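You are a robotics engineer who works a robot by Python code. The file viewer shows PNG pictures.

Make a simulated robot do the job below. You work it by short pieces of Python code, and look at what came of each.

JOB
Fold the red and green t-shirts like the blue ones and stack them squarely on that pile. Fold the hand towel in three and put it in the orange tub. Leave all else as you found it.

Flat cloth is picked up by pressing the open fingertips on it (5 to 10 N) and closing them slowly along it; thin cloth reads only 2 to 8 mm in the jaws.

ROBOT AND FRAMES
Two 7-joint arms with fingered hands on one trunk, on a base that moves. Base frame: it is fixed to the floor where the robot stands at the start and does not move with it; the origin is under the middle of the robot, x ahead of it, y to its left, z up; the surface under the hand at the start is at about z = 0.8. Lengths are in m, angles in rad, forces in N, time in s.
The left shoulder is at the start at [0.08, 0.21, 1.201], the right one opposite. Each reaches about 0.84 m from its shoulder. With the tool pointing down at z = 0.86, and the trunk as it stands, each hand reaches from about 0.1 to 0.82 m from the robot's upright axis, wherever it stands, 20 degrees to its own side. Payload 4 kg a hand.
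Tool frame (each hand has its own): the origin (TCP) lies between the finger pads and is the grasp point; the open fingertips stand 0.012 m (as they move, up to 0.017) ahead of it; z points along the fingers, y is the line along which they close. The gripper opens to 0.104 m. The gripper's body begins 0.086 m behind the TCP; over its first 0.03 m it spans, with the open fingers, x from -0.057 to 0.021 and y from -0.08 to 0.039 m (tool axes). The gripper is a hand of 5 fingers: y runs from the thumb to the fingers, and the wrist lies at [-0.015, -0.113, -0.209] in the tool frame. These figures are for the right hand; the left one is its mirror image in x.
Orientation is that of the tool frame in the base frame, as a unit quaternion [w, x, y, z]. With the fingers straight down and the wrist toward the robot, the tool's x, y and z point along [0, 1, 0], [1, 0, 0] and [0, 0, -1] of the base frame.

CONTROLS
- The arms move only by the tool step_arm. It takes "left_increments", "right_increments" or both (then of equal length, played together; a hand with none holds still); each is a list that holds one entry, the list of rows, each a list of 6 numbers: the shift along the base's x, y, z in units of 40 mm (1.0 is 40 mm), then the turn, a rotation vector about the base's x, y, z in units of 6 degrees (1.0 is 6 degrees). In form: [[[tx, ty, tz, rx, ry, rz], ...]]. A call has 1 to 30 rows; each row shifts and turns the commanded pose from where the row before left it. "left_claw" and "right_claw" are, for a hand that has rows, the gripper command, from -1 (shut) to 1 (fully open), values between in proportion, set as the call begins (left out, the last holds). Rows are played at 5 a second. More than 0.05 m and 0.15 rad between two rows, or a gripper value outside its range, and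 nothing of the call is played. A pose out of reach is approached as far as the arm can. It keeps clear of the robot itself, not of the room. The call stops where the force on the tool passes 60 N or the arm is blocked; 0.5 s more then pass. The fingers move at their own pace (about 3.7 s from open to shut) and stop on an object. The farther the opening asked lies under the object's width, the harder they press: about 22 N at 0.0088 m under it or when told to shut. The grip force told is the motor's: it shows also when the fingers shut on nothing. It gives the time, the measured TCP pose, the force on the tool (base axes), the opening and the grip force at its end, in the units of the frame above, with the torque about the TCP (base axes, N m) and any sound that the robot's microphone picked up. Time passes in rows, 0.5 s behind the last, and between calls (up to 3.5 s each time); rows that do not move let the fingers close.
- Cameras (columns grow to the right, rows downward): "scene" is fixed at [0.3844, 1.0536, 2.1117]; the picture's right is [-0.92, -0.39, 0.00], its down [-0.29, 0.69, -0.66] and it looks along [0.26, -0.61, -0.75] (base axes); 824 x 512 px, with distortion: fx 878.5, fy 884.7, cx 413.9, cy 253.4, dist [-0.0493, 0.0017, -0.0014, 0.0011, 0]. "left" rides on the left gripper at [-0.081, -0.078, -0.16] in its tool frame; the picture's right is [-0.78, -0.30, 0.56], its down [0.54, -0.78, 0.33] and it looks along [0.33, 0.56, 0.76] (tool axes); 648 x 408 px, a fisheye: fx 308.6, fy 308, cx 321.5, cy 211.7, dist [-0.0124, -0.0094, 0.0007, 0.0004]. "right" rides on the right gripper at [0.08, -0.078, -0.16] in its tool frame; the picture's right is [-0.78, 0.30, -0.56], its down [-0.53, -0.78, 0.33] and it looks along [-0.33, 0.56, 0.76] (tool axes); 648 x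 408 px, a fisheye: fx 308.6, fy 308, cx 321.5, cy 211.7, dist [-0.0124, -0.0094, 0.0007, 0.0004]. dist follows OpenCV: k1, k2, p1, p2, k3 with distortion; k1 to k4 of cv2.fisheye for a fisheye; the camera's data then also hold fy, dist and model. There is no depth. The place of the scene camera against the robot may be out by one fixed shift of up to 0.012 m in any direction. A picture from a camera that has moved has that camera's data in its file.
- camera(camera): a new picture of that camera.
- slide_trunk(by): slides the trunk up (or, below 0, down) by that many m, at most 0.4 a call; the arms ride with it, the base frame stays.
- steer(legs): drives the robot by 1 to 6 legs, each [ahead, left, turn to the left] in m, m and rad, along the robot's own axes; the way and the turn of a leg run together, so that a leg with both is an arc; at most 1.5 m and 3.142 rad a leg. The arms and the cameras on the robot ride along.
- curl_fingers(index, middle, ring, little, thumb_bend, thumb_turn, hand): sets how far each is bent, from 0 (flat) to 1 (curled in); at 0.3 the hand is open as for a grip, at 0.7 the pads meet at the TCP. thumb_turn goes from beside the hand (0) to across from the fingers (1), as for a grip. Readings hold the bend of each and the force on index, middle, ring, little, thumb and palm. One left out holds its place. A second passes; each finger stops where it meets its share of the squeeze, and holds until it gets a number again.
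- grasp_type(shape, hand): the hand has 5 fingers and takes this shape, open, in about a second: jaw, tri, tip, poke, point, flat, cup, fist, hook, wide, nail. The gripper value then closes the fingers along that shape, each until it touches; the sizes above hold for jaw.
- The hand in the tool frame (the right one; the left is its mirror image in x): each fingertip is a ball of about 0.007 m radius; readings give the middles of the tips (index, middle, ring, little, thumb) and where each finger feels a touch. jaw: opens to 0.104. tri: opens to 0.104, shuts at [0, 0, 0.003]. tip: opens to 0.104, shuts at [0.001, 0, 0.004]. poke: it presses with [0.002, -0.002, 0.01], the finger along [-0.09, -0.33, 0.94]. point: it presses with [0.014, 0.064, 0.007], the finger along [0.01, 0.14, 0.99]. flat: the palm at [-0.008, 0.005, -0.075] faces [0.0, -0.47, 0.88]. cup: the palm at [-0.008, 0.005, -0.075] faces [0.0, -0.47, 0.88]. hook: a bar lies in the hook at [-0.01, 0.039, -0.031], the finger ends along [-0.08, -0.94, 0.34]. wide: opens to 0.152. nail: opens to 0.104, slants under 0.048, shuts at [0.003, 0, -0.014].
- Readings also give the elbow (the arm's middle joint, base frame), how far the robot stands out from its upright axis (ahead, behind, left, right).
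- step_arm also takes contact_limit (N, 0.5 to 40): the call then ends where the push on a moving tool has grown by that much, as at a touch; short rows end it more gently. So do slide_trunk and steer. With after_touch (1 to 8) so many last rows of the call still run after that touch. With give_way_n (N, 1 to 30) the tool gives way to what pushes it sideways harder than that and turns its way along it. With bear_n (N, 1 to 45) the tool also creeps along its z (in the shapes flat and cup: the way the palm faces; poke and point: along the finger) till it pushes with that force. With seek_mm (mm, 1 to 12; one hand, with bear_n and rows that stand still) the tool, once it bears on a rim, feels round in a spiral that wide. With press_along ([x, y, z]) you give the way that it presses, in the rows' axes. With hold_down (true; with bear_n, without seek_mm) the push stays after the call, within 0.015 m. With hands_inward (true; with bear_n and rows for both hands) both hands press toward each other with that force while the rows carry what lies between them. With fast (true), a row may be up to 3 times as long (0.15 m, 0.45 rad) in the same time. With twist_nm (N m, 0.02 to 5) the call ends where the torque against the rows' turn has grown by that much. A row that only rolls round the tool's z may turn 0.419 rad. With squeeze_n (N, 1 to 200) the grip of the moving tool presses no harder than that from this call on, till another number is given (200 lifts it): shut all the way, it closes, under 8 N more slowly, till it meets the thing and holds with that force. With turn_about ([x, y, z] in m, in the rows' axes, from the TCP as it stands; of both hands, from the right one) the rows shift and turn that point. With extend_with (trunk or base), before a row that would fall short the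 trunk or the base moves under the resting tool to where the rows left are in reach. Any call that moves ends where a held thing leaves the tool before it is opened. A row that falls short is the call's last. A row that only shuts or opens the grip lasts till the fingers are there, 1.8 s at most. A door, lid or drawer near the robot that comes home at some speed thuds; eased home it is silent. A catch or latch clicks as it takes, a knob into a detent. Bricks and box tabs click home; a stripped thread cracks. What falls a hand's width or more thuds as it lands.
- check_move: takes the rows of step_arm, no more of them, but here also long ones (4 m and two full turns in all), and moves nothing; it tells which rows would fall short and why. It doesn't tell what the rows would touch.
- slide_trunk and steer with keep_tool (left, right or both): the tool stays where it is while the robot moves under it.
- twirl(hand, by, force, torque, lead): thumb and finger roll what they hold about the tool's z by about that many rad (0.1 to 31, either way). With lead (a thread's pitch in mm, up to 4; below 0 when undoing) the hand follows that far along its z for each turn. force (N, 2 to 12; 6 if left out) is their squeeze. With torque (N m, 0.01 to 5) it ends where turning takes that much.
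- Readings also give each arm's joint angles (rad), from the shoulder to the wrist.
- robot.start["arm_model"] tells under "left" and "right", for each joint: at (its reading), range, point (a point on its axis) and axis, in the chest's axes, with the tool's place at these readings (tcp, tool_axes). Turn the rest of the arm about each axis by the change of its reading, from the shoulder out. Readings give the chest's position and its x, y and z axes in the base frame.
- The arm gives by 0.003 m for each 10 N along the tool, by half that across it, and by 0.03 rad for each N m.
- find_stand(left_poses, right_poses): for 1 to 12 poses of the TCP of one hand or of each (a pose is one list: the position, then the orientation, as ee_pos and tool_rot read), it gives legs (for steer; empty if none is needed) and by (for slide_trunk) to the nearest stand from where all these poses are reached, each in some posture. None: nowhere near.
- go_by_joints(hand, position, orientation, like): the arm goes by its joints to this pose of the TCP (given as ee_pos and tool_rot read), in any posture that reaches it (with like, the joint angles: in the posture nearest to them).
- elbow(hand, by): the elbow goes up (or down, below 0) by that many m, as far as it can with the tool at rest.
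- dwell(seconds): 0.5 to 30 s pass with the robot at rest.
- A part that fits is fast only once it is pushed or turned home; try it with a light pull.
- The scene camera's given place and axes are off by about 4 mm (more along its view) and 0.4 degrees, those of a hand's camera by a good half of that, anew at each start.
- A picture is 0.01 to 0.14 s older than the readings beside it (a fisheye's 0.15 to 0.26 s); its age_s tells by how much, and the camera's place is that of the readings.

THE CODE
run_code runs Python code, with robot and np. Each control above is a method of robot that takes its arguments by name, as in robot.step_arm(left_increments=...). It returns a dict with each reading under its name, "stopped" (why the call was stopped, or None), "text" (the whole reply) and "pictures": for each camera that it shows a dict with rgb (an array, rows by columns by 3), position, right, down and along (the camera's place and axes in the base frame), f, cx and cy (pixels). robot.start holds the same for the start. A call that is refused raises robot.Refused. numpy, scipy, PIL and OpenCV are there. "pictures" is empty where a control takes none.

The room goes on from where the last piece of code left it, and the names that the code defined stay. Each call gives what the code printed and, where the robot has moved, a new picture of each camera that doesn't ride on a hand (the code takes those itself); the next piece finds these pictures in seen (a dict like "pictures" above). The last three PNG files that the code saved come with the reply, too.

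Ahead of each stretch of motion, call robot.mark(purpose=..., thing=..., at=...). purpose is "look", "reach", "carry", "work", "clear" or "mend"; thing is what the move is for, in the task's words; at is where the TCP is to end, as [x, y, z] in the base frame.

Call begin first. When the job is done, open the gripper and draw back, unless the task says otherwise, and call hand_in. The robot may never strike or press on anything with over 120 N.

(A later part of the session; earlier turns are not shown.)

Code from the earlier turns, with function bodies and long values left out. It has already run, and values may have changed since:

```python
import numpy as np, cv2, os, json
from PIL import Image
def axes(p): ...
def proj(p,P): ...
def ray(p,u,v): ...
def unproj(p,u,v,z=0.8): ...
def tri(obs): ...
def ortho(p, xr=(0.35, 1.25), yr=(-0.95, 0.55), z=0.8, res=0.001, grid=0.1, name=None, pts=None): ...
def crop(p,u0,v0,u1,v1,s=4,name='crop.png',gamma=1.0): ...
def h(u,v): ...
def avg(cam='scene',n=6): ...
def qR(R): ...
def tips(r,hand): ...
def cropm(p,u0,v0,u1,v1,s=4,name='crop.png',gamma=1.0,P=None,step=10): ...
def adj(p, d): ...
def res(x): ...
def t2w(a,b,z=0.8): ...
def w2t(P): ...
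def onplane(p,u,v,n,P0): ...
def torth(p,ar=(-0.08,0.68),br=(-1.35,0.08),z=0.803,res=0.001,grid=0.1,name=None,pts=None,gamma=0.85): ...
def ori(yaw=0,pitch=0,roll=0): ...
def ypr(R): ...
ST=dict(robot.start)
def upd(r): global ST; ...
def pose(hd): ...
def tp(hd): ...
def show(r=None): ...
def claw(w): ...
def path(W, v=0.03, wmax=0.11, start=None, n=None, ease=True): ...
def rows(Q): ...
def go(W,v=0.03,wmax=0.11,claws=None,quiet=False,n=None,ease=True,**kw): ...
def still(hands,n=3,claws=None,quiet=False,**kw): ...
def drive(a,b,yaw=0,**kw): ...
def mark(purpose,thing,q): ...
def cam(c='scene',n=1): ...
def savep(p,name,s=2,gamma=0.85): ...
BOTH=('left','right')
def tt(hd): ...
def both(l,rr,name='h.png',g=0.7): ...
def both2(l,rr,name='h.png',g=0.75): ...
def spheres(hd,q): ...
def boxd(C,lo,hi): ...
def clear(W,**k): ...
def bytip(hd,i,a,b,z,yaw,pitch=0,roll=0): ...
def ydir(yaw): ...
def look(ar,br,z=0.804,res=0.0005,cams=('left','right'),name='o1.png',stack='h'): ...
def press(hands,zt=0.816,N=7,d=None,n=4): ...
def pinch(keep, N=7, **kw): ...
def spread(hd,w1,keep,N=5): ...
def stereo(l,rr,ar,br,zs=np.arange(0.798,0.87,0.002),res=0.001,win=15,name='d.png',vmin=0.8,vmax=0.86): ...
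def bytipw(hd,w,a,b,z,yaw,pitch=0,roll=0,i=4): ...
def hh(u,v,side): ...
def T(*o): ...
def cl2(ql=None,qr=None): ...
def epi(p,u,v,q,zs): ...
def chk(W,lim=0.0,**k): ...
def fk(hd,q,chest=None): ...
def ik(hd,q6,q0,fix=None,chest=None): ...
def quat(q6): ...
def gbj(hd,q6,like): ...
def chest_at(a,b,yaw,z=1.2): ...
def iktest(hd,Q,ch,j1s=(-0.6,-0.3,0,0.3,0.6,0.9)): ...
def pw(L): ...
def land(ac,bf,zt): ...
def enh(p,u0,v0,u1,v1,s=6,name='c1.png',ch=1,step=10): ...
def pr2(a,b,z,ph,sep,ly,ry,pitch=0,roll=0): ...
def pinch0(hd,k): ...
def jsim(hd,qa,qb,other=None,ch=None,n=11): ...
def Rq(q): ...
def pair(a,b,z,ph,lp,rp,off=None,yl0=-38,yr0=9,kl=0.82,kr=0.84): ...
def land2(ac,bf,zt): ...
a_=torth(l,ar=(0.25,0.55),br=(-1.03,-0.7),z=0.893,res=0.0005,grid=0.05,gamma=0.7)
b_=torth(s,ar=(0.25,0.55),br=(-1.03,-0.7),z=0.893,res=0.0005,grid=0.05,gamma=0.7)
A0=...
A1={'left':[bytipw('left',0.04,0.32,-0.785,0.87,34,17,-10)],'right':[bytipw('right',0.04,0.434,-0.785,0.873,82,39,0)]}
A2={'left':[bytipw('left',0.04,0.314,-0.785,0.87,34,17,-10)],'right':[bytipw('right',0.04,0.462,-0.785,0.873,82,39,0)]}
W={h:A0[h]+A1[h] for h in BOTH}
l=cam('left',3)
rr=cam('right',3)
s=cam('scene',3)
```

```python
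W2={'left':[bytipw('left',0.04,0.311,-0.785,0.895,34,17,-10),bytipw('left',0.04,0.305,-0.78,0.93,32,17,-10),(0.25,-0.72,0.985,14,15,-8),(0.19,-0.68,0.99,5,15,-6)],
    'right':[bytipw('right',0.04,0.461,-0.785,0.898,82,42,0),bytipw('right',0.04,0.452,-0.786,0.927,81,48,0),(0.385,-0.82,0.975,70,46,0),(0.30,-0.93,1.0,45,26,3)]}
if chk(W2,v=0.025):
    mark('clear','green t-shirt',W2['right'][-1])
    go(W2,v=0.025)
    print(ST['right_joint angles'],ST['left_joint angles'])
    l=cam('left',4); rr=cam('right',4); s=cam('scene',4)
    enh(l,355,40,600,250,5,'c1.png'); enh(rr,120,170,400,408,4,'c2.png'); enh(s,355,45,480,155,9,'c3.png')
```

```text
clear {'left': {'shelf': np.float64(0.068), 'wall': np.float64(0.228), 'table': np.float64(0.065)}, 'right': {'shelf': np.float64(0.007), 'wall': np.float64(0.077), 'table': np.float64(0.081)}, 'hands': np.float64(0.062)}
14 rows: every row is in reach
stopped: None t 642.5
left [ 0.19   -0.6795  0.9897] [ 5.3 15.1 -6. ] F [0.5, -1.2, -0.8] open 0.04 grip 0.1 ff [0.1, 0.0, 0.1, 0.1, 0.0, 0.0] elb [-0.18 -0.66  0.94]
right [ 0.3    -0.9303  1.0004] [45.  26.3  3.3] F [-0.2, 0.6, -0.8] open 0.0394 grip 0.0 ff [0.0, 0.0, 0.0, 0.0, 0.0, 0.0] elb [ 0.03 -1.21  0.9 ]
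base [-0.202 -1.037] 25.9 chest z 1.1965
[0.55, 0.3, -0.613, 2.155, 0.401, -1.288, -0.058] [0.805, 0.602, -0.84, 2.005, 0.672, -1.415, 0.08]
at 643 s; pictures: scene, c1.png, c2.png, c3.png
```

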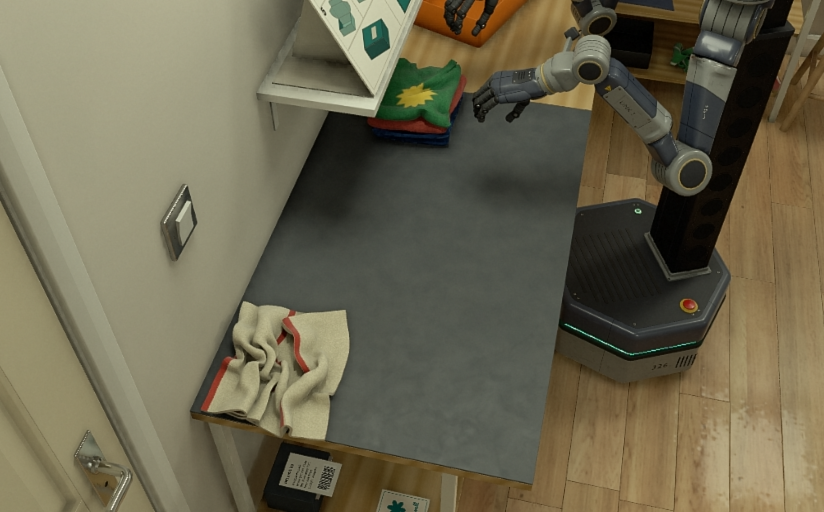

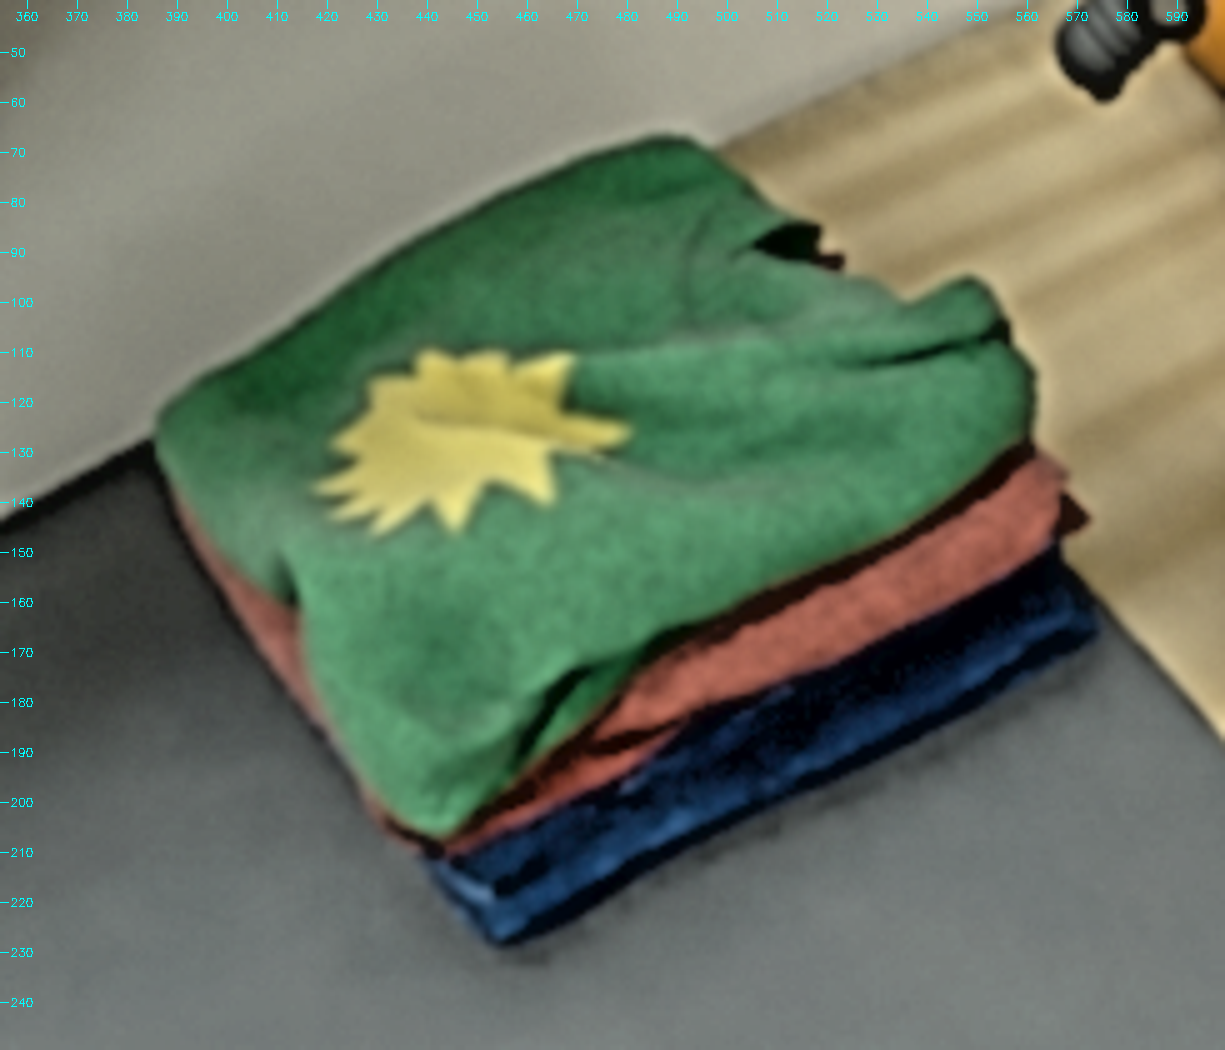

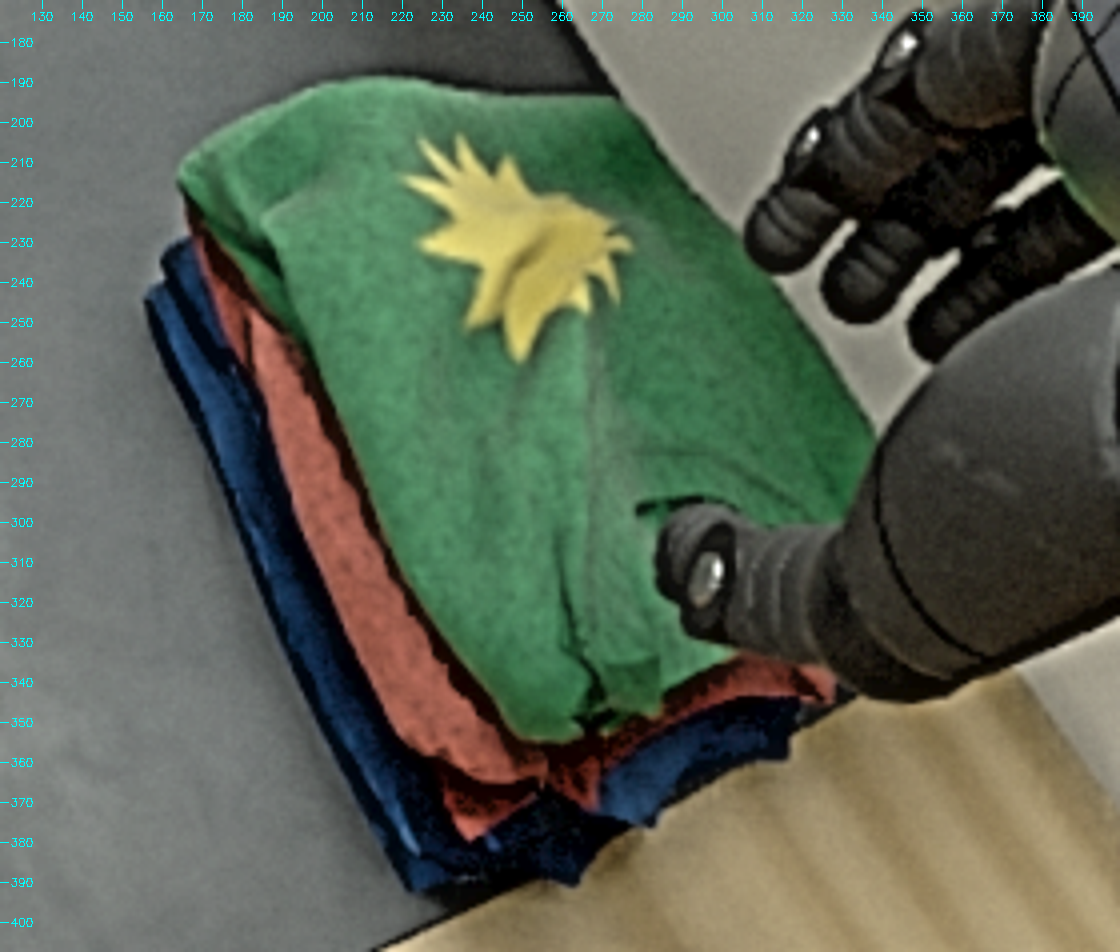

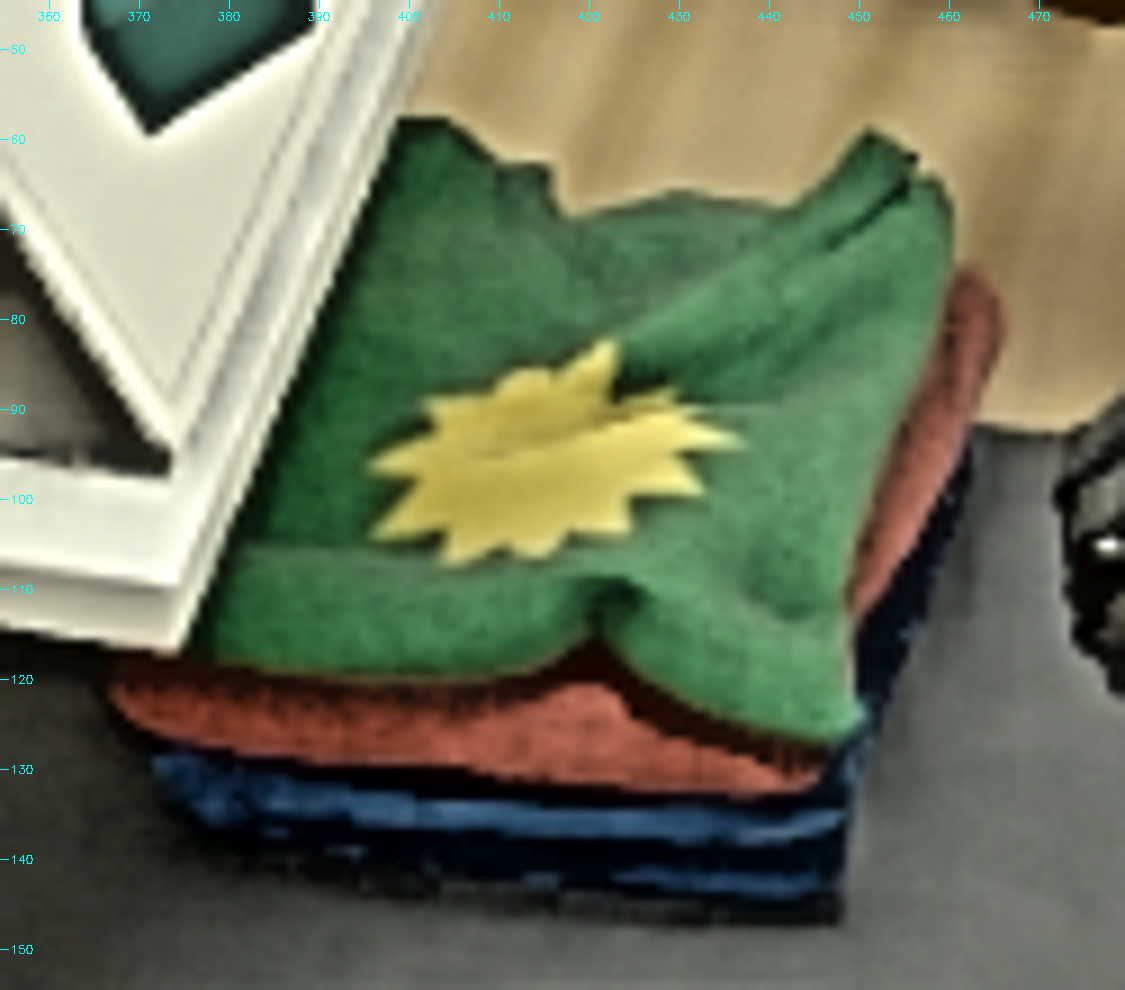

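```python
s=cam('scene',8)
enh(s,190,290,365,450,8,'c1.png')
torth(s,ar=(0.3,0.63),br=(-0.32,0.05),z=0.812,res=0.0003,grid=0.05,name='o.png',gamma=0.9)
```

```text
at 643 s; pictures: c1.png, o.png
```

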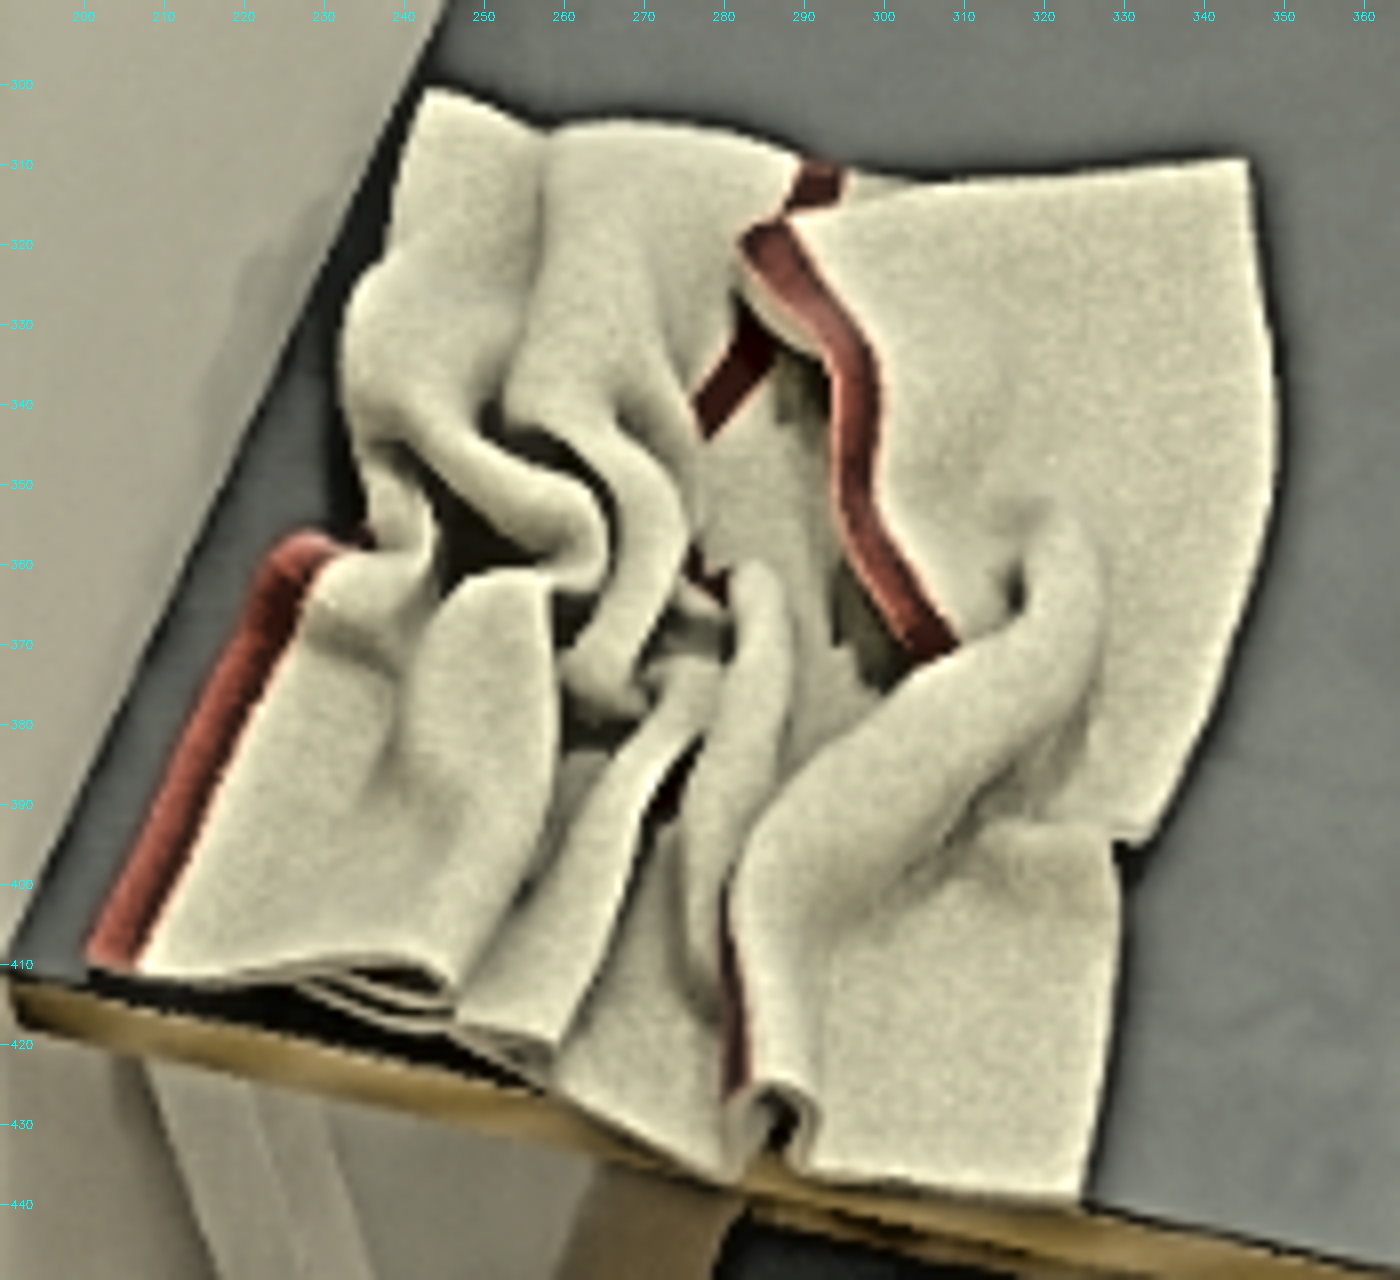

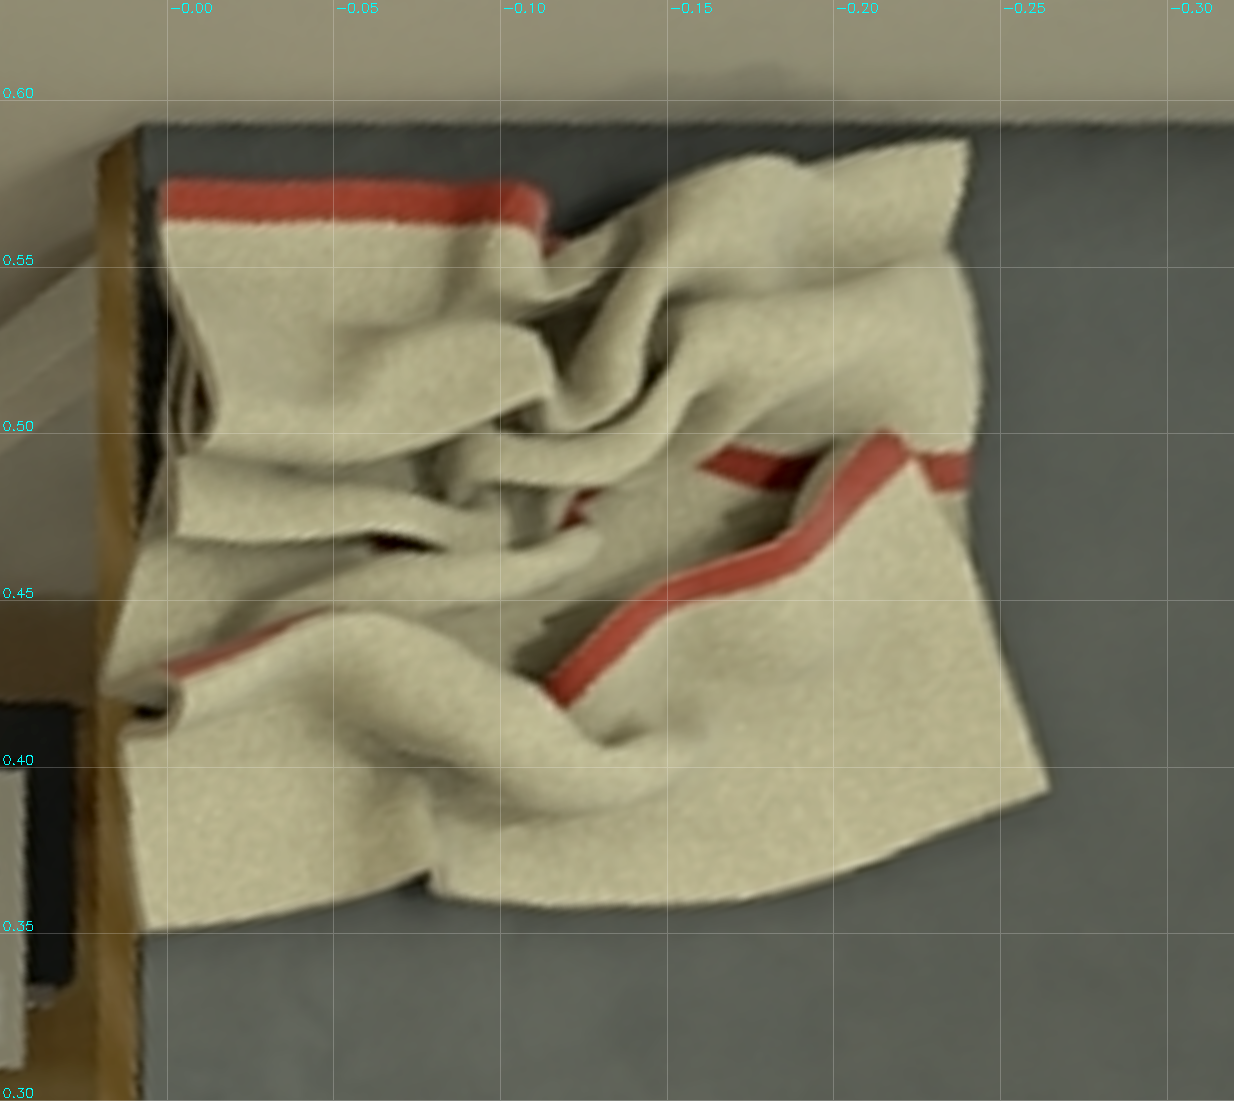

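```python
mark('reach','hand towel',(0.18,-0.26,1.0))
drive(-0.315,-0.135,0)
l=cam('left',3); rr=cam('right',3); both2(l,rr)
look((0.3,0.62),(-0.32,0.06),z=0.804,res=0.0005)
```

```text
stopped: None t 647.6
left [0.1965 0.0136 0.9902] [-20.9  15.1  -6. ] F [0.0, -1.7, -0.4] open 0.04 grip 0.1 ff [0.0, 0.0, 0.1, 0.0, 0.1, 0.0] elb [-0.13  0.2   0.94]
right [ 0.1869 -0.26    1.0002] [19.4 26.4  3.3] F [0.0, -0.7, 0.3] open 0.0394 grip 0.1 ff [0.1, 0.0, 0.0, 0.0, 0.0, 0.0] elb [-0.17 -0.4   0.9 ]
base [-0.308 -0.139] 0.1 chest z 1.1965
at 648 s; pictures: scene, h.png, o1.png
```

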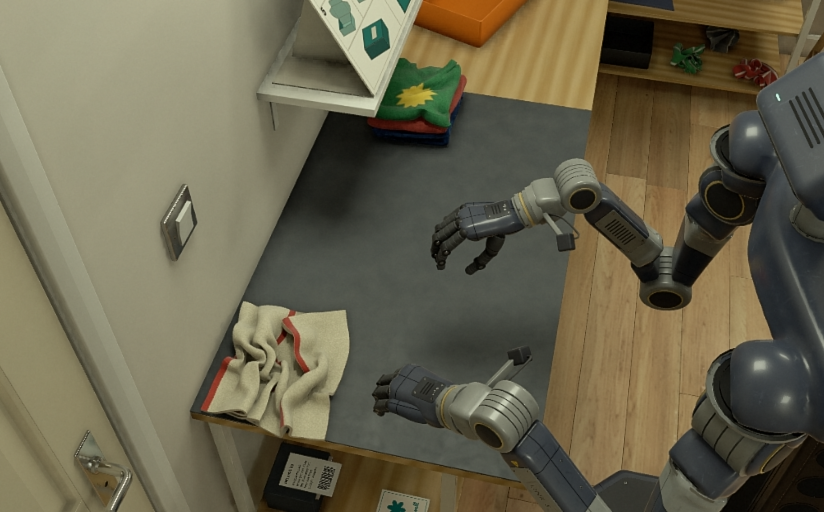

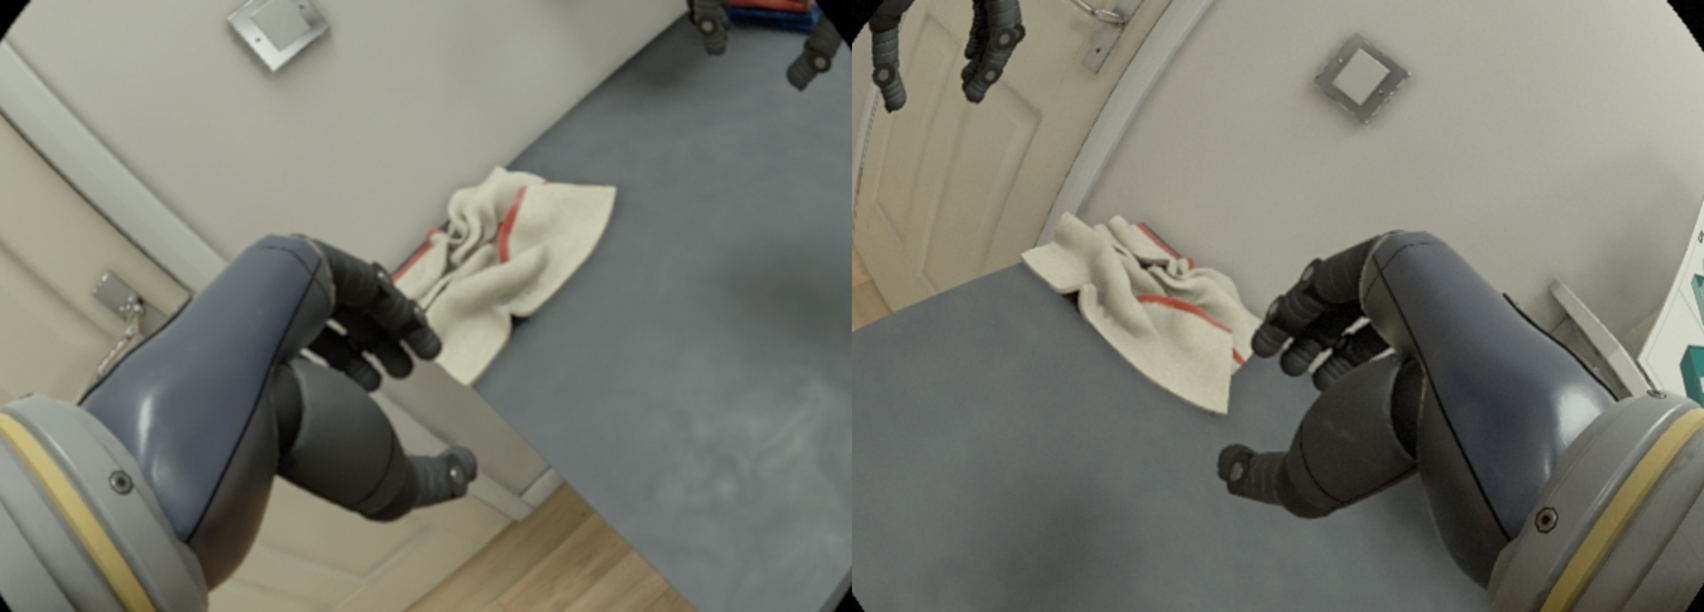

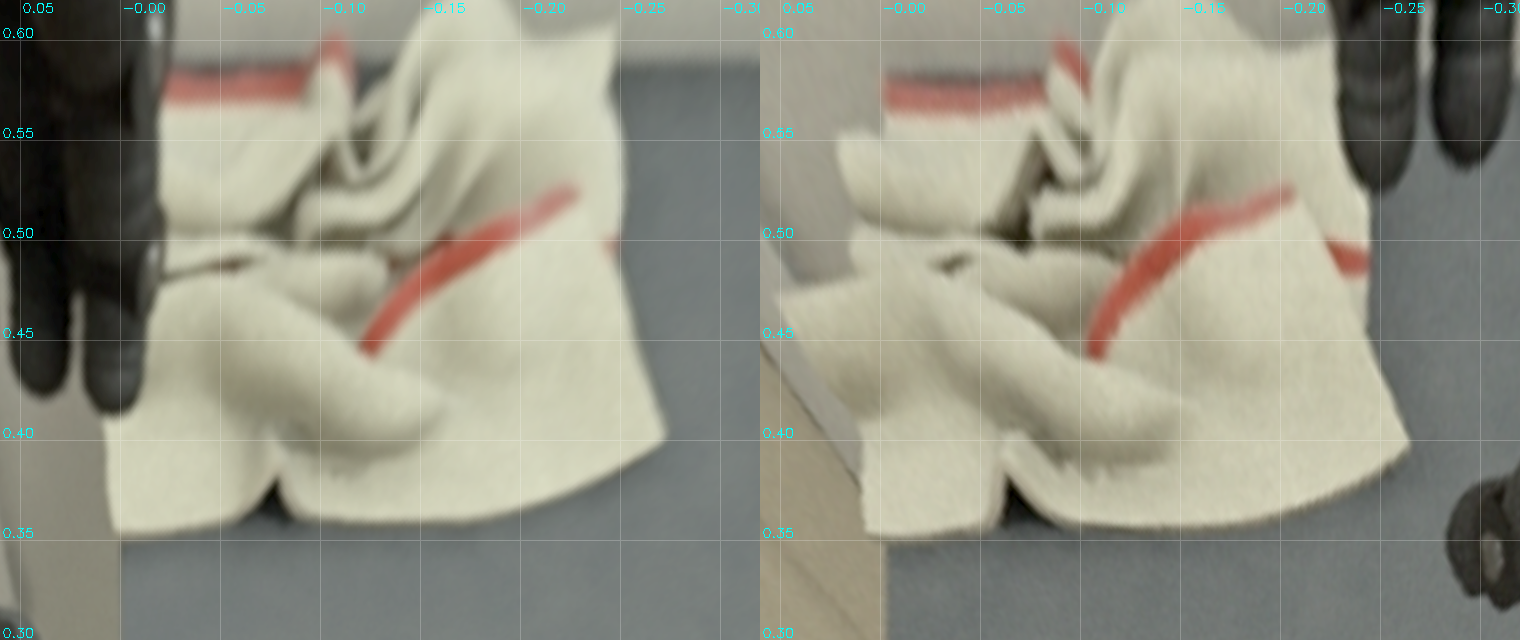

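```python
QL=bytipw('left',0.03,0.357,-0.021,0.835,-3,0,0); QR=bytipw('right',0.03,0.391,-0.243,0.835,16,0,0)
print(np.round(QL,4),np.round(QR,4))
W={'left':[(0.31,-0.01,0.92,-10,7,-3),(QL[0]-0.006,QL[1],0.865,-4,1,0),QL],'right':[(0.335,-0.245,0.925,17,12,2),(QR[0]-0.006,QR[1],0.865,16,2,0),QR]}
if chk(W,v=0.032):
    mark('reach','hand towel',(QR[0],QR[1],0.812))
    go(W,v=0.032,claws={'left':claw(0.03),'right':claw(0.03)})
    print(ST['right_joint angles'],ST['left_joint angles'])
    l=cam('left',2); rr=cam('right',2); both2(l,rr)
    look([(0.3,0.5),(0.3,0.5)],[(-0.15,0.05),(-0.33,-0.13)],z=0.803,res=0.0003)
```

```text
[ 0.379  -0.0222  0.838  -3.      0.      0.    ] [ 0.4121 -0.2369  0.838  16.      0.      0.    ]
clear {'left': {'shelf': np.float64(0.368), 'wall': np.float64(0.15), 'table': np.float64(0.023)}, 'right': {'shelf': np.float64(0.148), 'wall': np.float64(0.115), 'table': np.float64(0.023)}, 'hands': np.float64(0.026)}
11 rows: every row is in reach
stopped: None t 650.3
left [ 0.379  -0.0216  0.8375] [-3.  -0.  -0.2] F [-0.6, -0.9, -0.7] open 0.0298 grip 0.0 ff [0.0, 0.0, 0.1, 0.0, 0.0, 0.0] elb [-0.    0.13  1.01]
right [ 0.412  -0.2361  0.8384] [16.3  0.1  0.2] F [-0.5, 0.1, -0.8] open 0.0298 grip 0.1 ff [0.0, 0.0, 0.1, 0.0, 0.1, 0.0] elb [ 0.02 -0.37  1.03]
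base [-0.308 -0.139] 0.1 chest z 1.1971
[0.047, 1.031, -0.557, 0.625, 0.485, -0.93, -0.019] [0.201, 0.944, -0.827, 0.913, 0.384, -1.044, 0.433]
at 650 s; pictures: scene, h.png, o1.png
```

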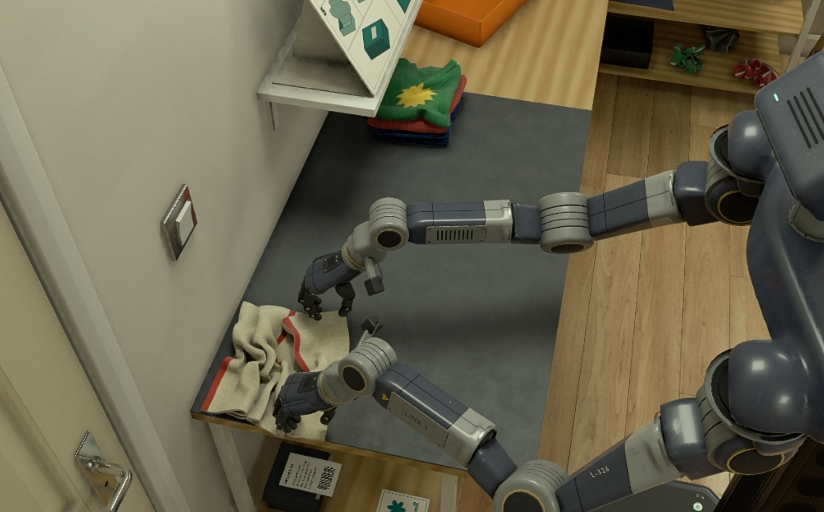

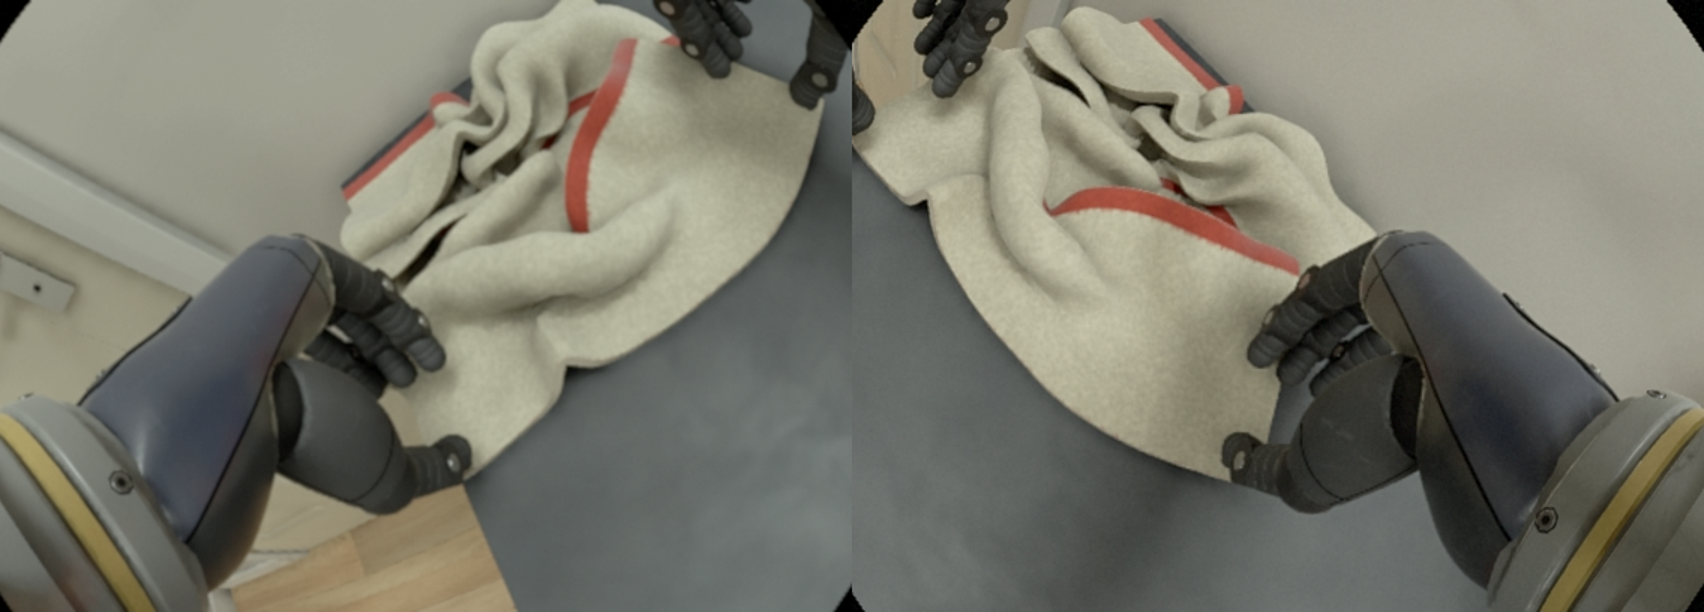

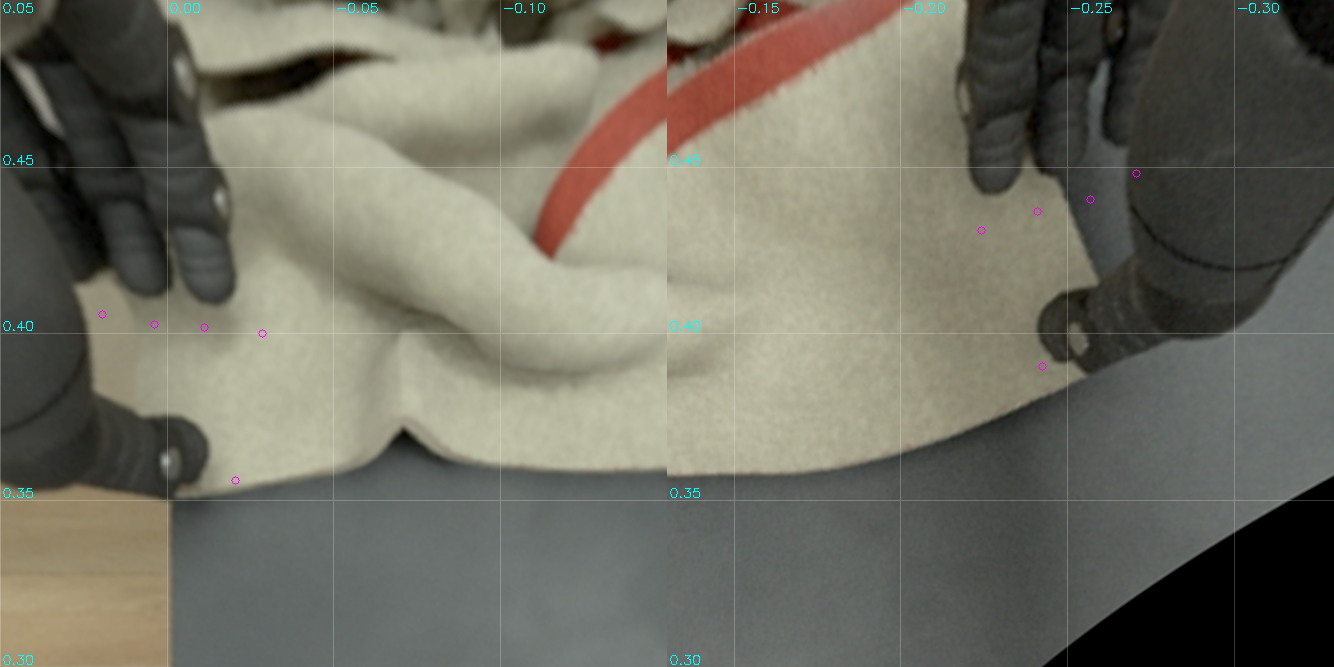

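```python
r=press(BOTH,0.8135,N=6,n=4,d={'left':(0.001,0.0),'right':(-0.005,-0.001)}); show(r)
mark('work','hand towel',(0.13,-0.27,1.36))
pinch({'left':-1,'right':-1},N=6)
print(tt('left').round(3),tt('right').round(3))
l=cam('left',2); rr=cam('right',2); both2(l,rr)
```

```text
stopped: None t 652.0
left [ 0.3807 -0.0226  0.8142] [-3.   0.4 -0.1] F [-2.5, 0.2, 6.9] open 0.0301 grip 0.1 ff [0.0, 0.0, 0.0, 0.0, 0.0, 0.0] elb [-0.01  0.13  1.01]
right [ 0.4082 -0.2375  0.8142] [16.3  0.4  0.1] F [-0.5, -1.0, 6.3] open 0.0295 grip 0.1 ff [0.0, 0.0, 0.0, 0.0, 0.1, 0.0] elb [ 0.01 -0.37  1.02]
base [-0.308 -0.139] 0.1 chest z 1.1971
stopped: None t 654.1
left [ 0.3655 -0.0219  0.8148] [-3.   0.6 -0.1] F [1.2, -0.7, 5.5] open 0.0 grip 21.9 ff [0.0, 0.0, 0.1, 0.0, 0.1, 0.0] elb [-0.02  0.13  1.  ]
right [ 0.3931 -0.2411  0.815 ] [16.3  0.4  0.2] F [-0.2, -1.0, 5.0] open 0.0 grip 21.7 ff [0.0, 0.1, 0.0, 0.0, 0.0, 0.0] elb [-0.   -0.38  1.01]
base [-0.308 -0.139] 0.1 chest z 1.1972
[[ 0.363 -0.027  0.812]
 [ 0.373 -0.011  0.81 ]
 [ 0.368  0.007  0.813]
 [ 0.369  0.021  0.827]
 [ 0.359 -0.02   0.811]] [[ 0.393 -0.229  0.811]
 [ 0.401 -0.25   0.812]
 [ 0.401 -0.268  0.814]
 [ 0.406 -0.281  0.828]
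 [ 0.386 -0.244  0.81 ]]
at 654 s; pictures: scene, h.png
```

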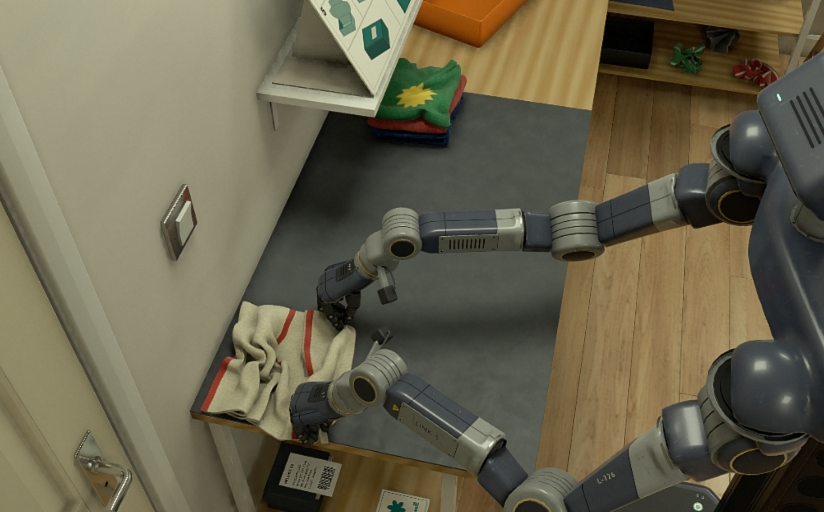

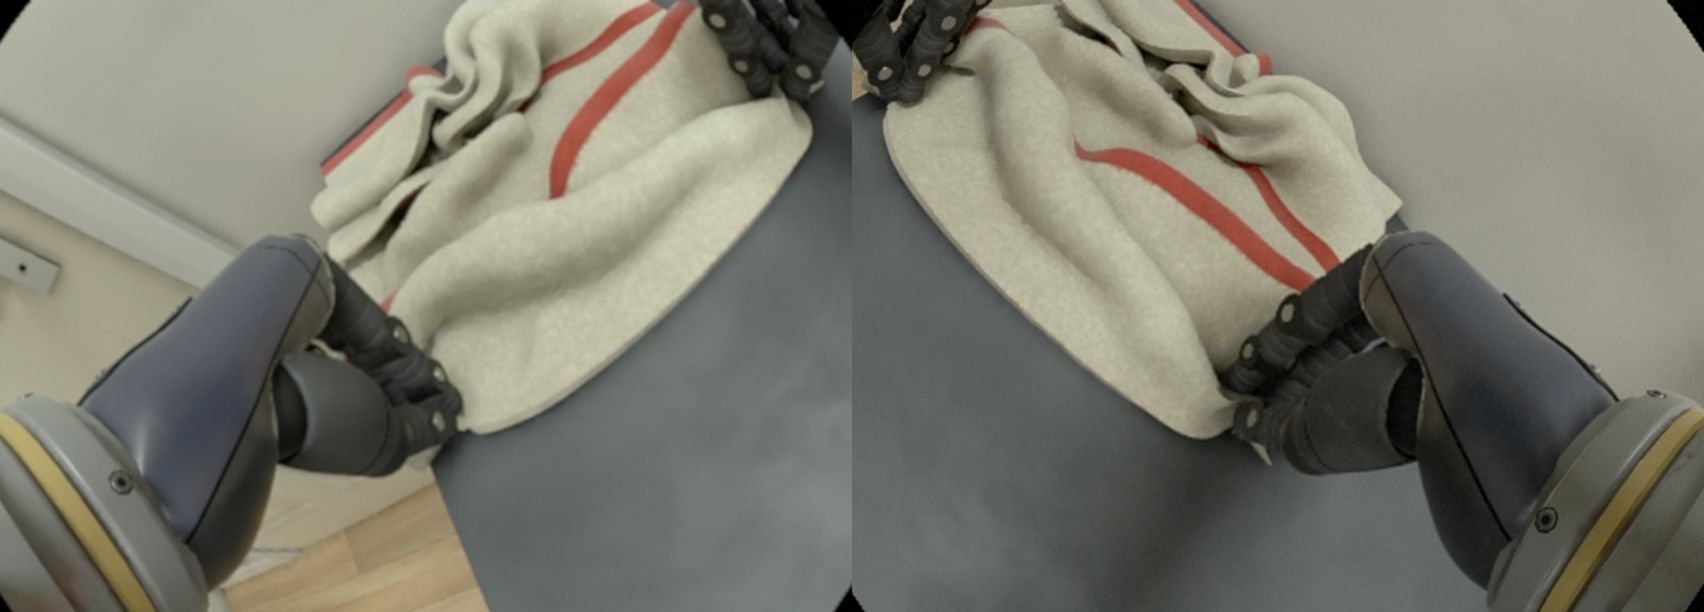

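```python
W={'left':[(0.36,-0.022,0.86,-4,1,0),(0.325,-0.025,0.96,-7,5,0),(0.26,-0.035,1.10,-10,10,-1)],
   'right':[(0.383,-0.246,0.86,15,1,0),(0.335,-0.26,0.96,12,5,0),(0.26,-0.274,1.10,10,10,1)]}
if chk(W,v=0.028):
    go(W,v=0.028)
    l=cam('left',2); rr=cam('right',2); both2(l,rr)
```

```text
clear {'left': {'shelf': np.float64(0.372), 'wall': np.float64(0.164), 'table': np.float64(-0.0)}, 'right': {'shelf': np.float64(0.152), 'wall': np.float64(0.135), 'table': np.float64(-0.0)}, 'hands': np.float64(0.031)}
14 rows: every row is in reach
stopped: None t 657.4
left [ 0.2587 -0.0343  1.0954] [-9.8  9.2 -0.7] F [0.3, -0.4, -1.4] open 0.0 grip 22.0 ff [0.0, 0.0, 0.1, 0.0, 0.0, 0.0] elb [0.01 0.17 1.05]
right [ 0.2594 -0.2749  1.0955] [9.8 9.3 0.7] F [-0.3, -0.7, 0.1] open 0.0 grip 21.8 ff [0.0, 0.0, 0.0, 0.1, 0.0, 0.0] elb [ 0.   -0.42  1.02]
base [-0.308 -0.139] 0.1 chest z 1.1961
at 659 s; pictures: scene, h.png
```

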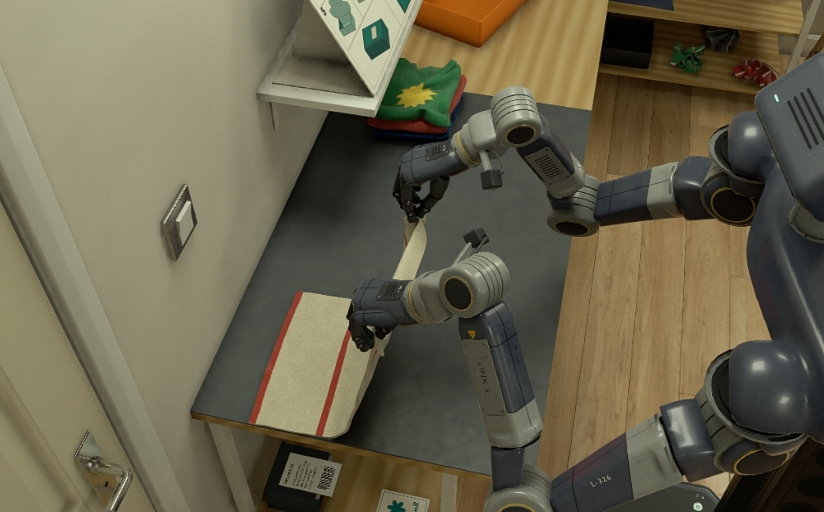

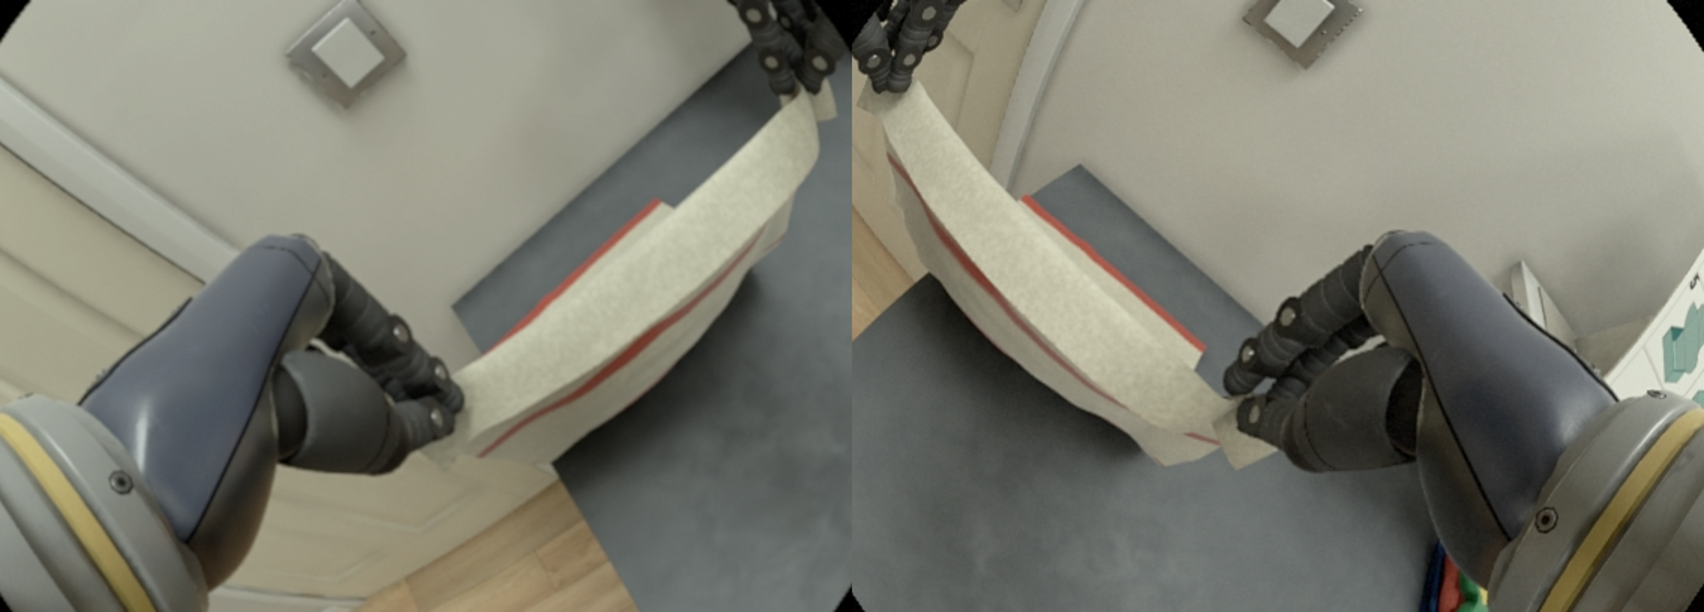

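```python
import inspect
show()
p=cam('scene',1)
```

```text
left [ 0.2587 -0.0343  1.0954] [-9.8  9.2 -0.7] F [0.3, -0.4, -1.4] open 0.0 grip 22.0 ff [0.0, 0.0, 0.1, 0.0, 0.0, 0.0] elb [0.01 0.17 1.05]
right [ 0.2594 -0.2749  1.0955] [9.8 9.3 0.7] F [-0.3, -0.7, 0.1] open 0.0 grip 21.8 ff [0.0, 0.0, 0.0, 0.1, 0.0, 0.0] elb [ 0.   -0.42  1.02]
base [-0.308 -0.139] 0.1 chest z 1.1961
at 659 s; pictures: none, as the robot has not moved
```

```python
p=cam('scene',3); l=cam('left',3); rr=cam('right',3)
Image.fromarray(p['rgb']).resize((1648,1024),Image.BICUBIC).save('s.png')
both2(l,rr)
```

```text
at 659 s; pictures: s.png, h.png
```

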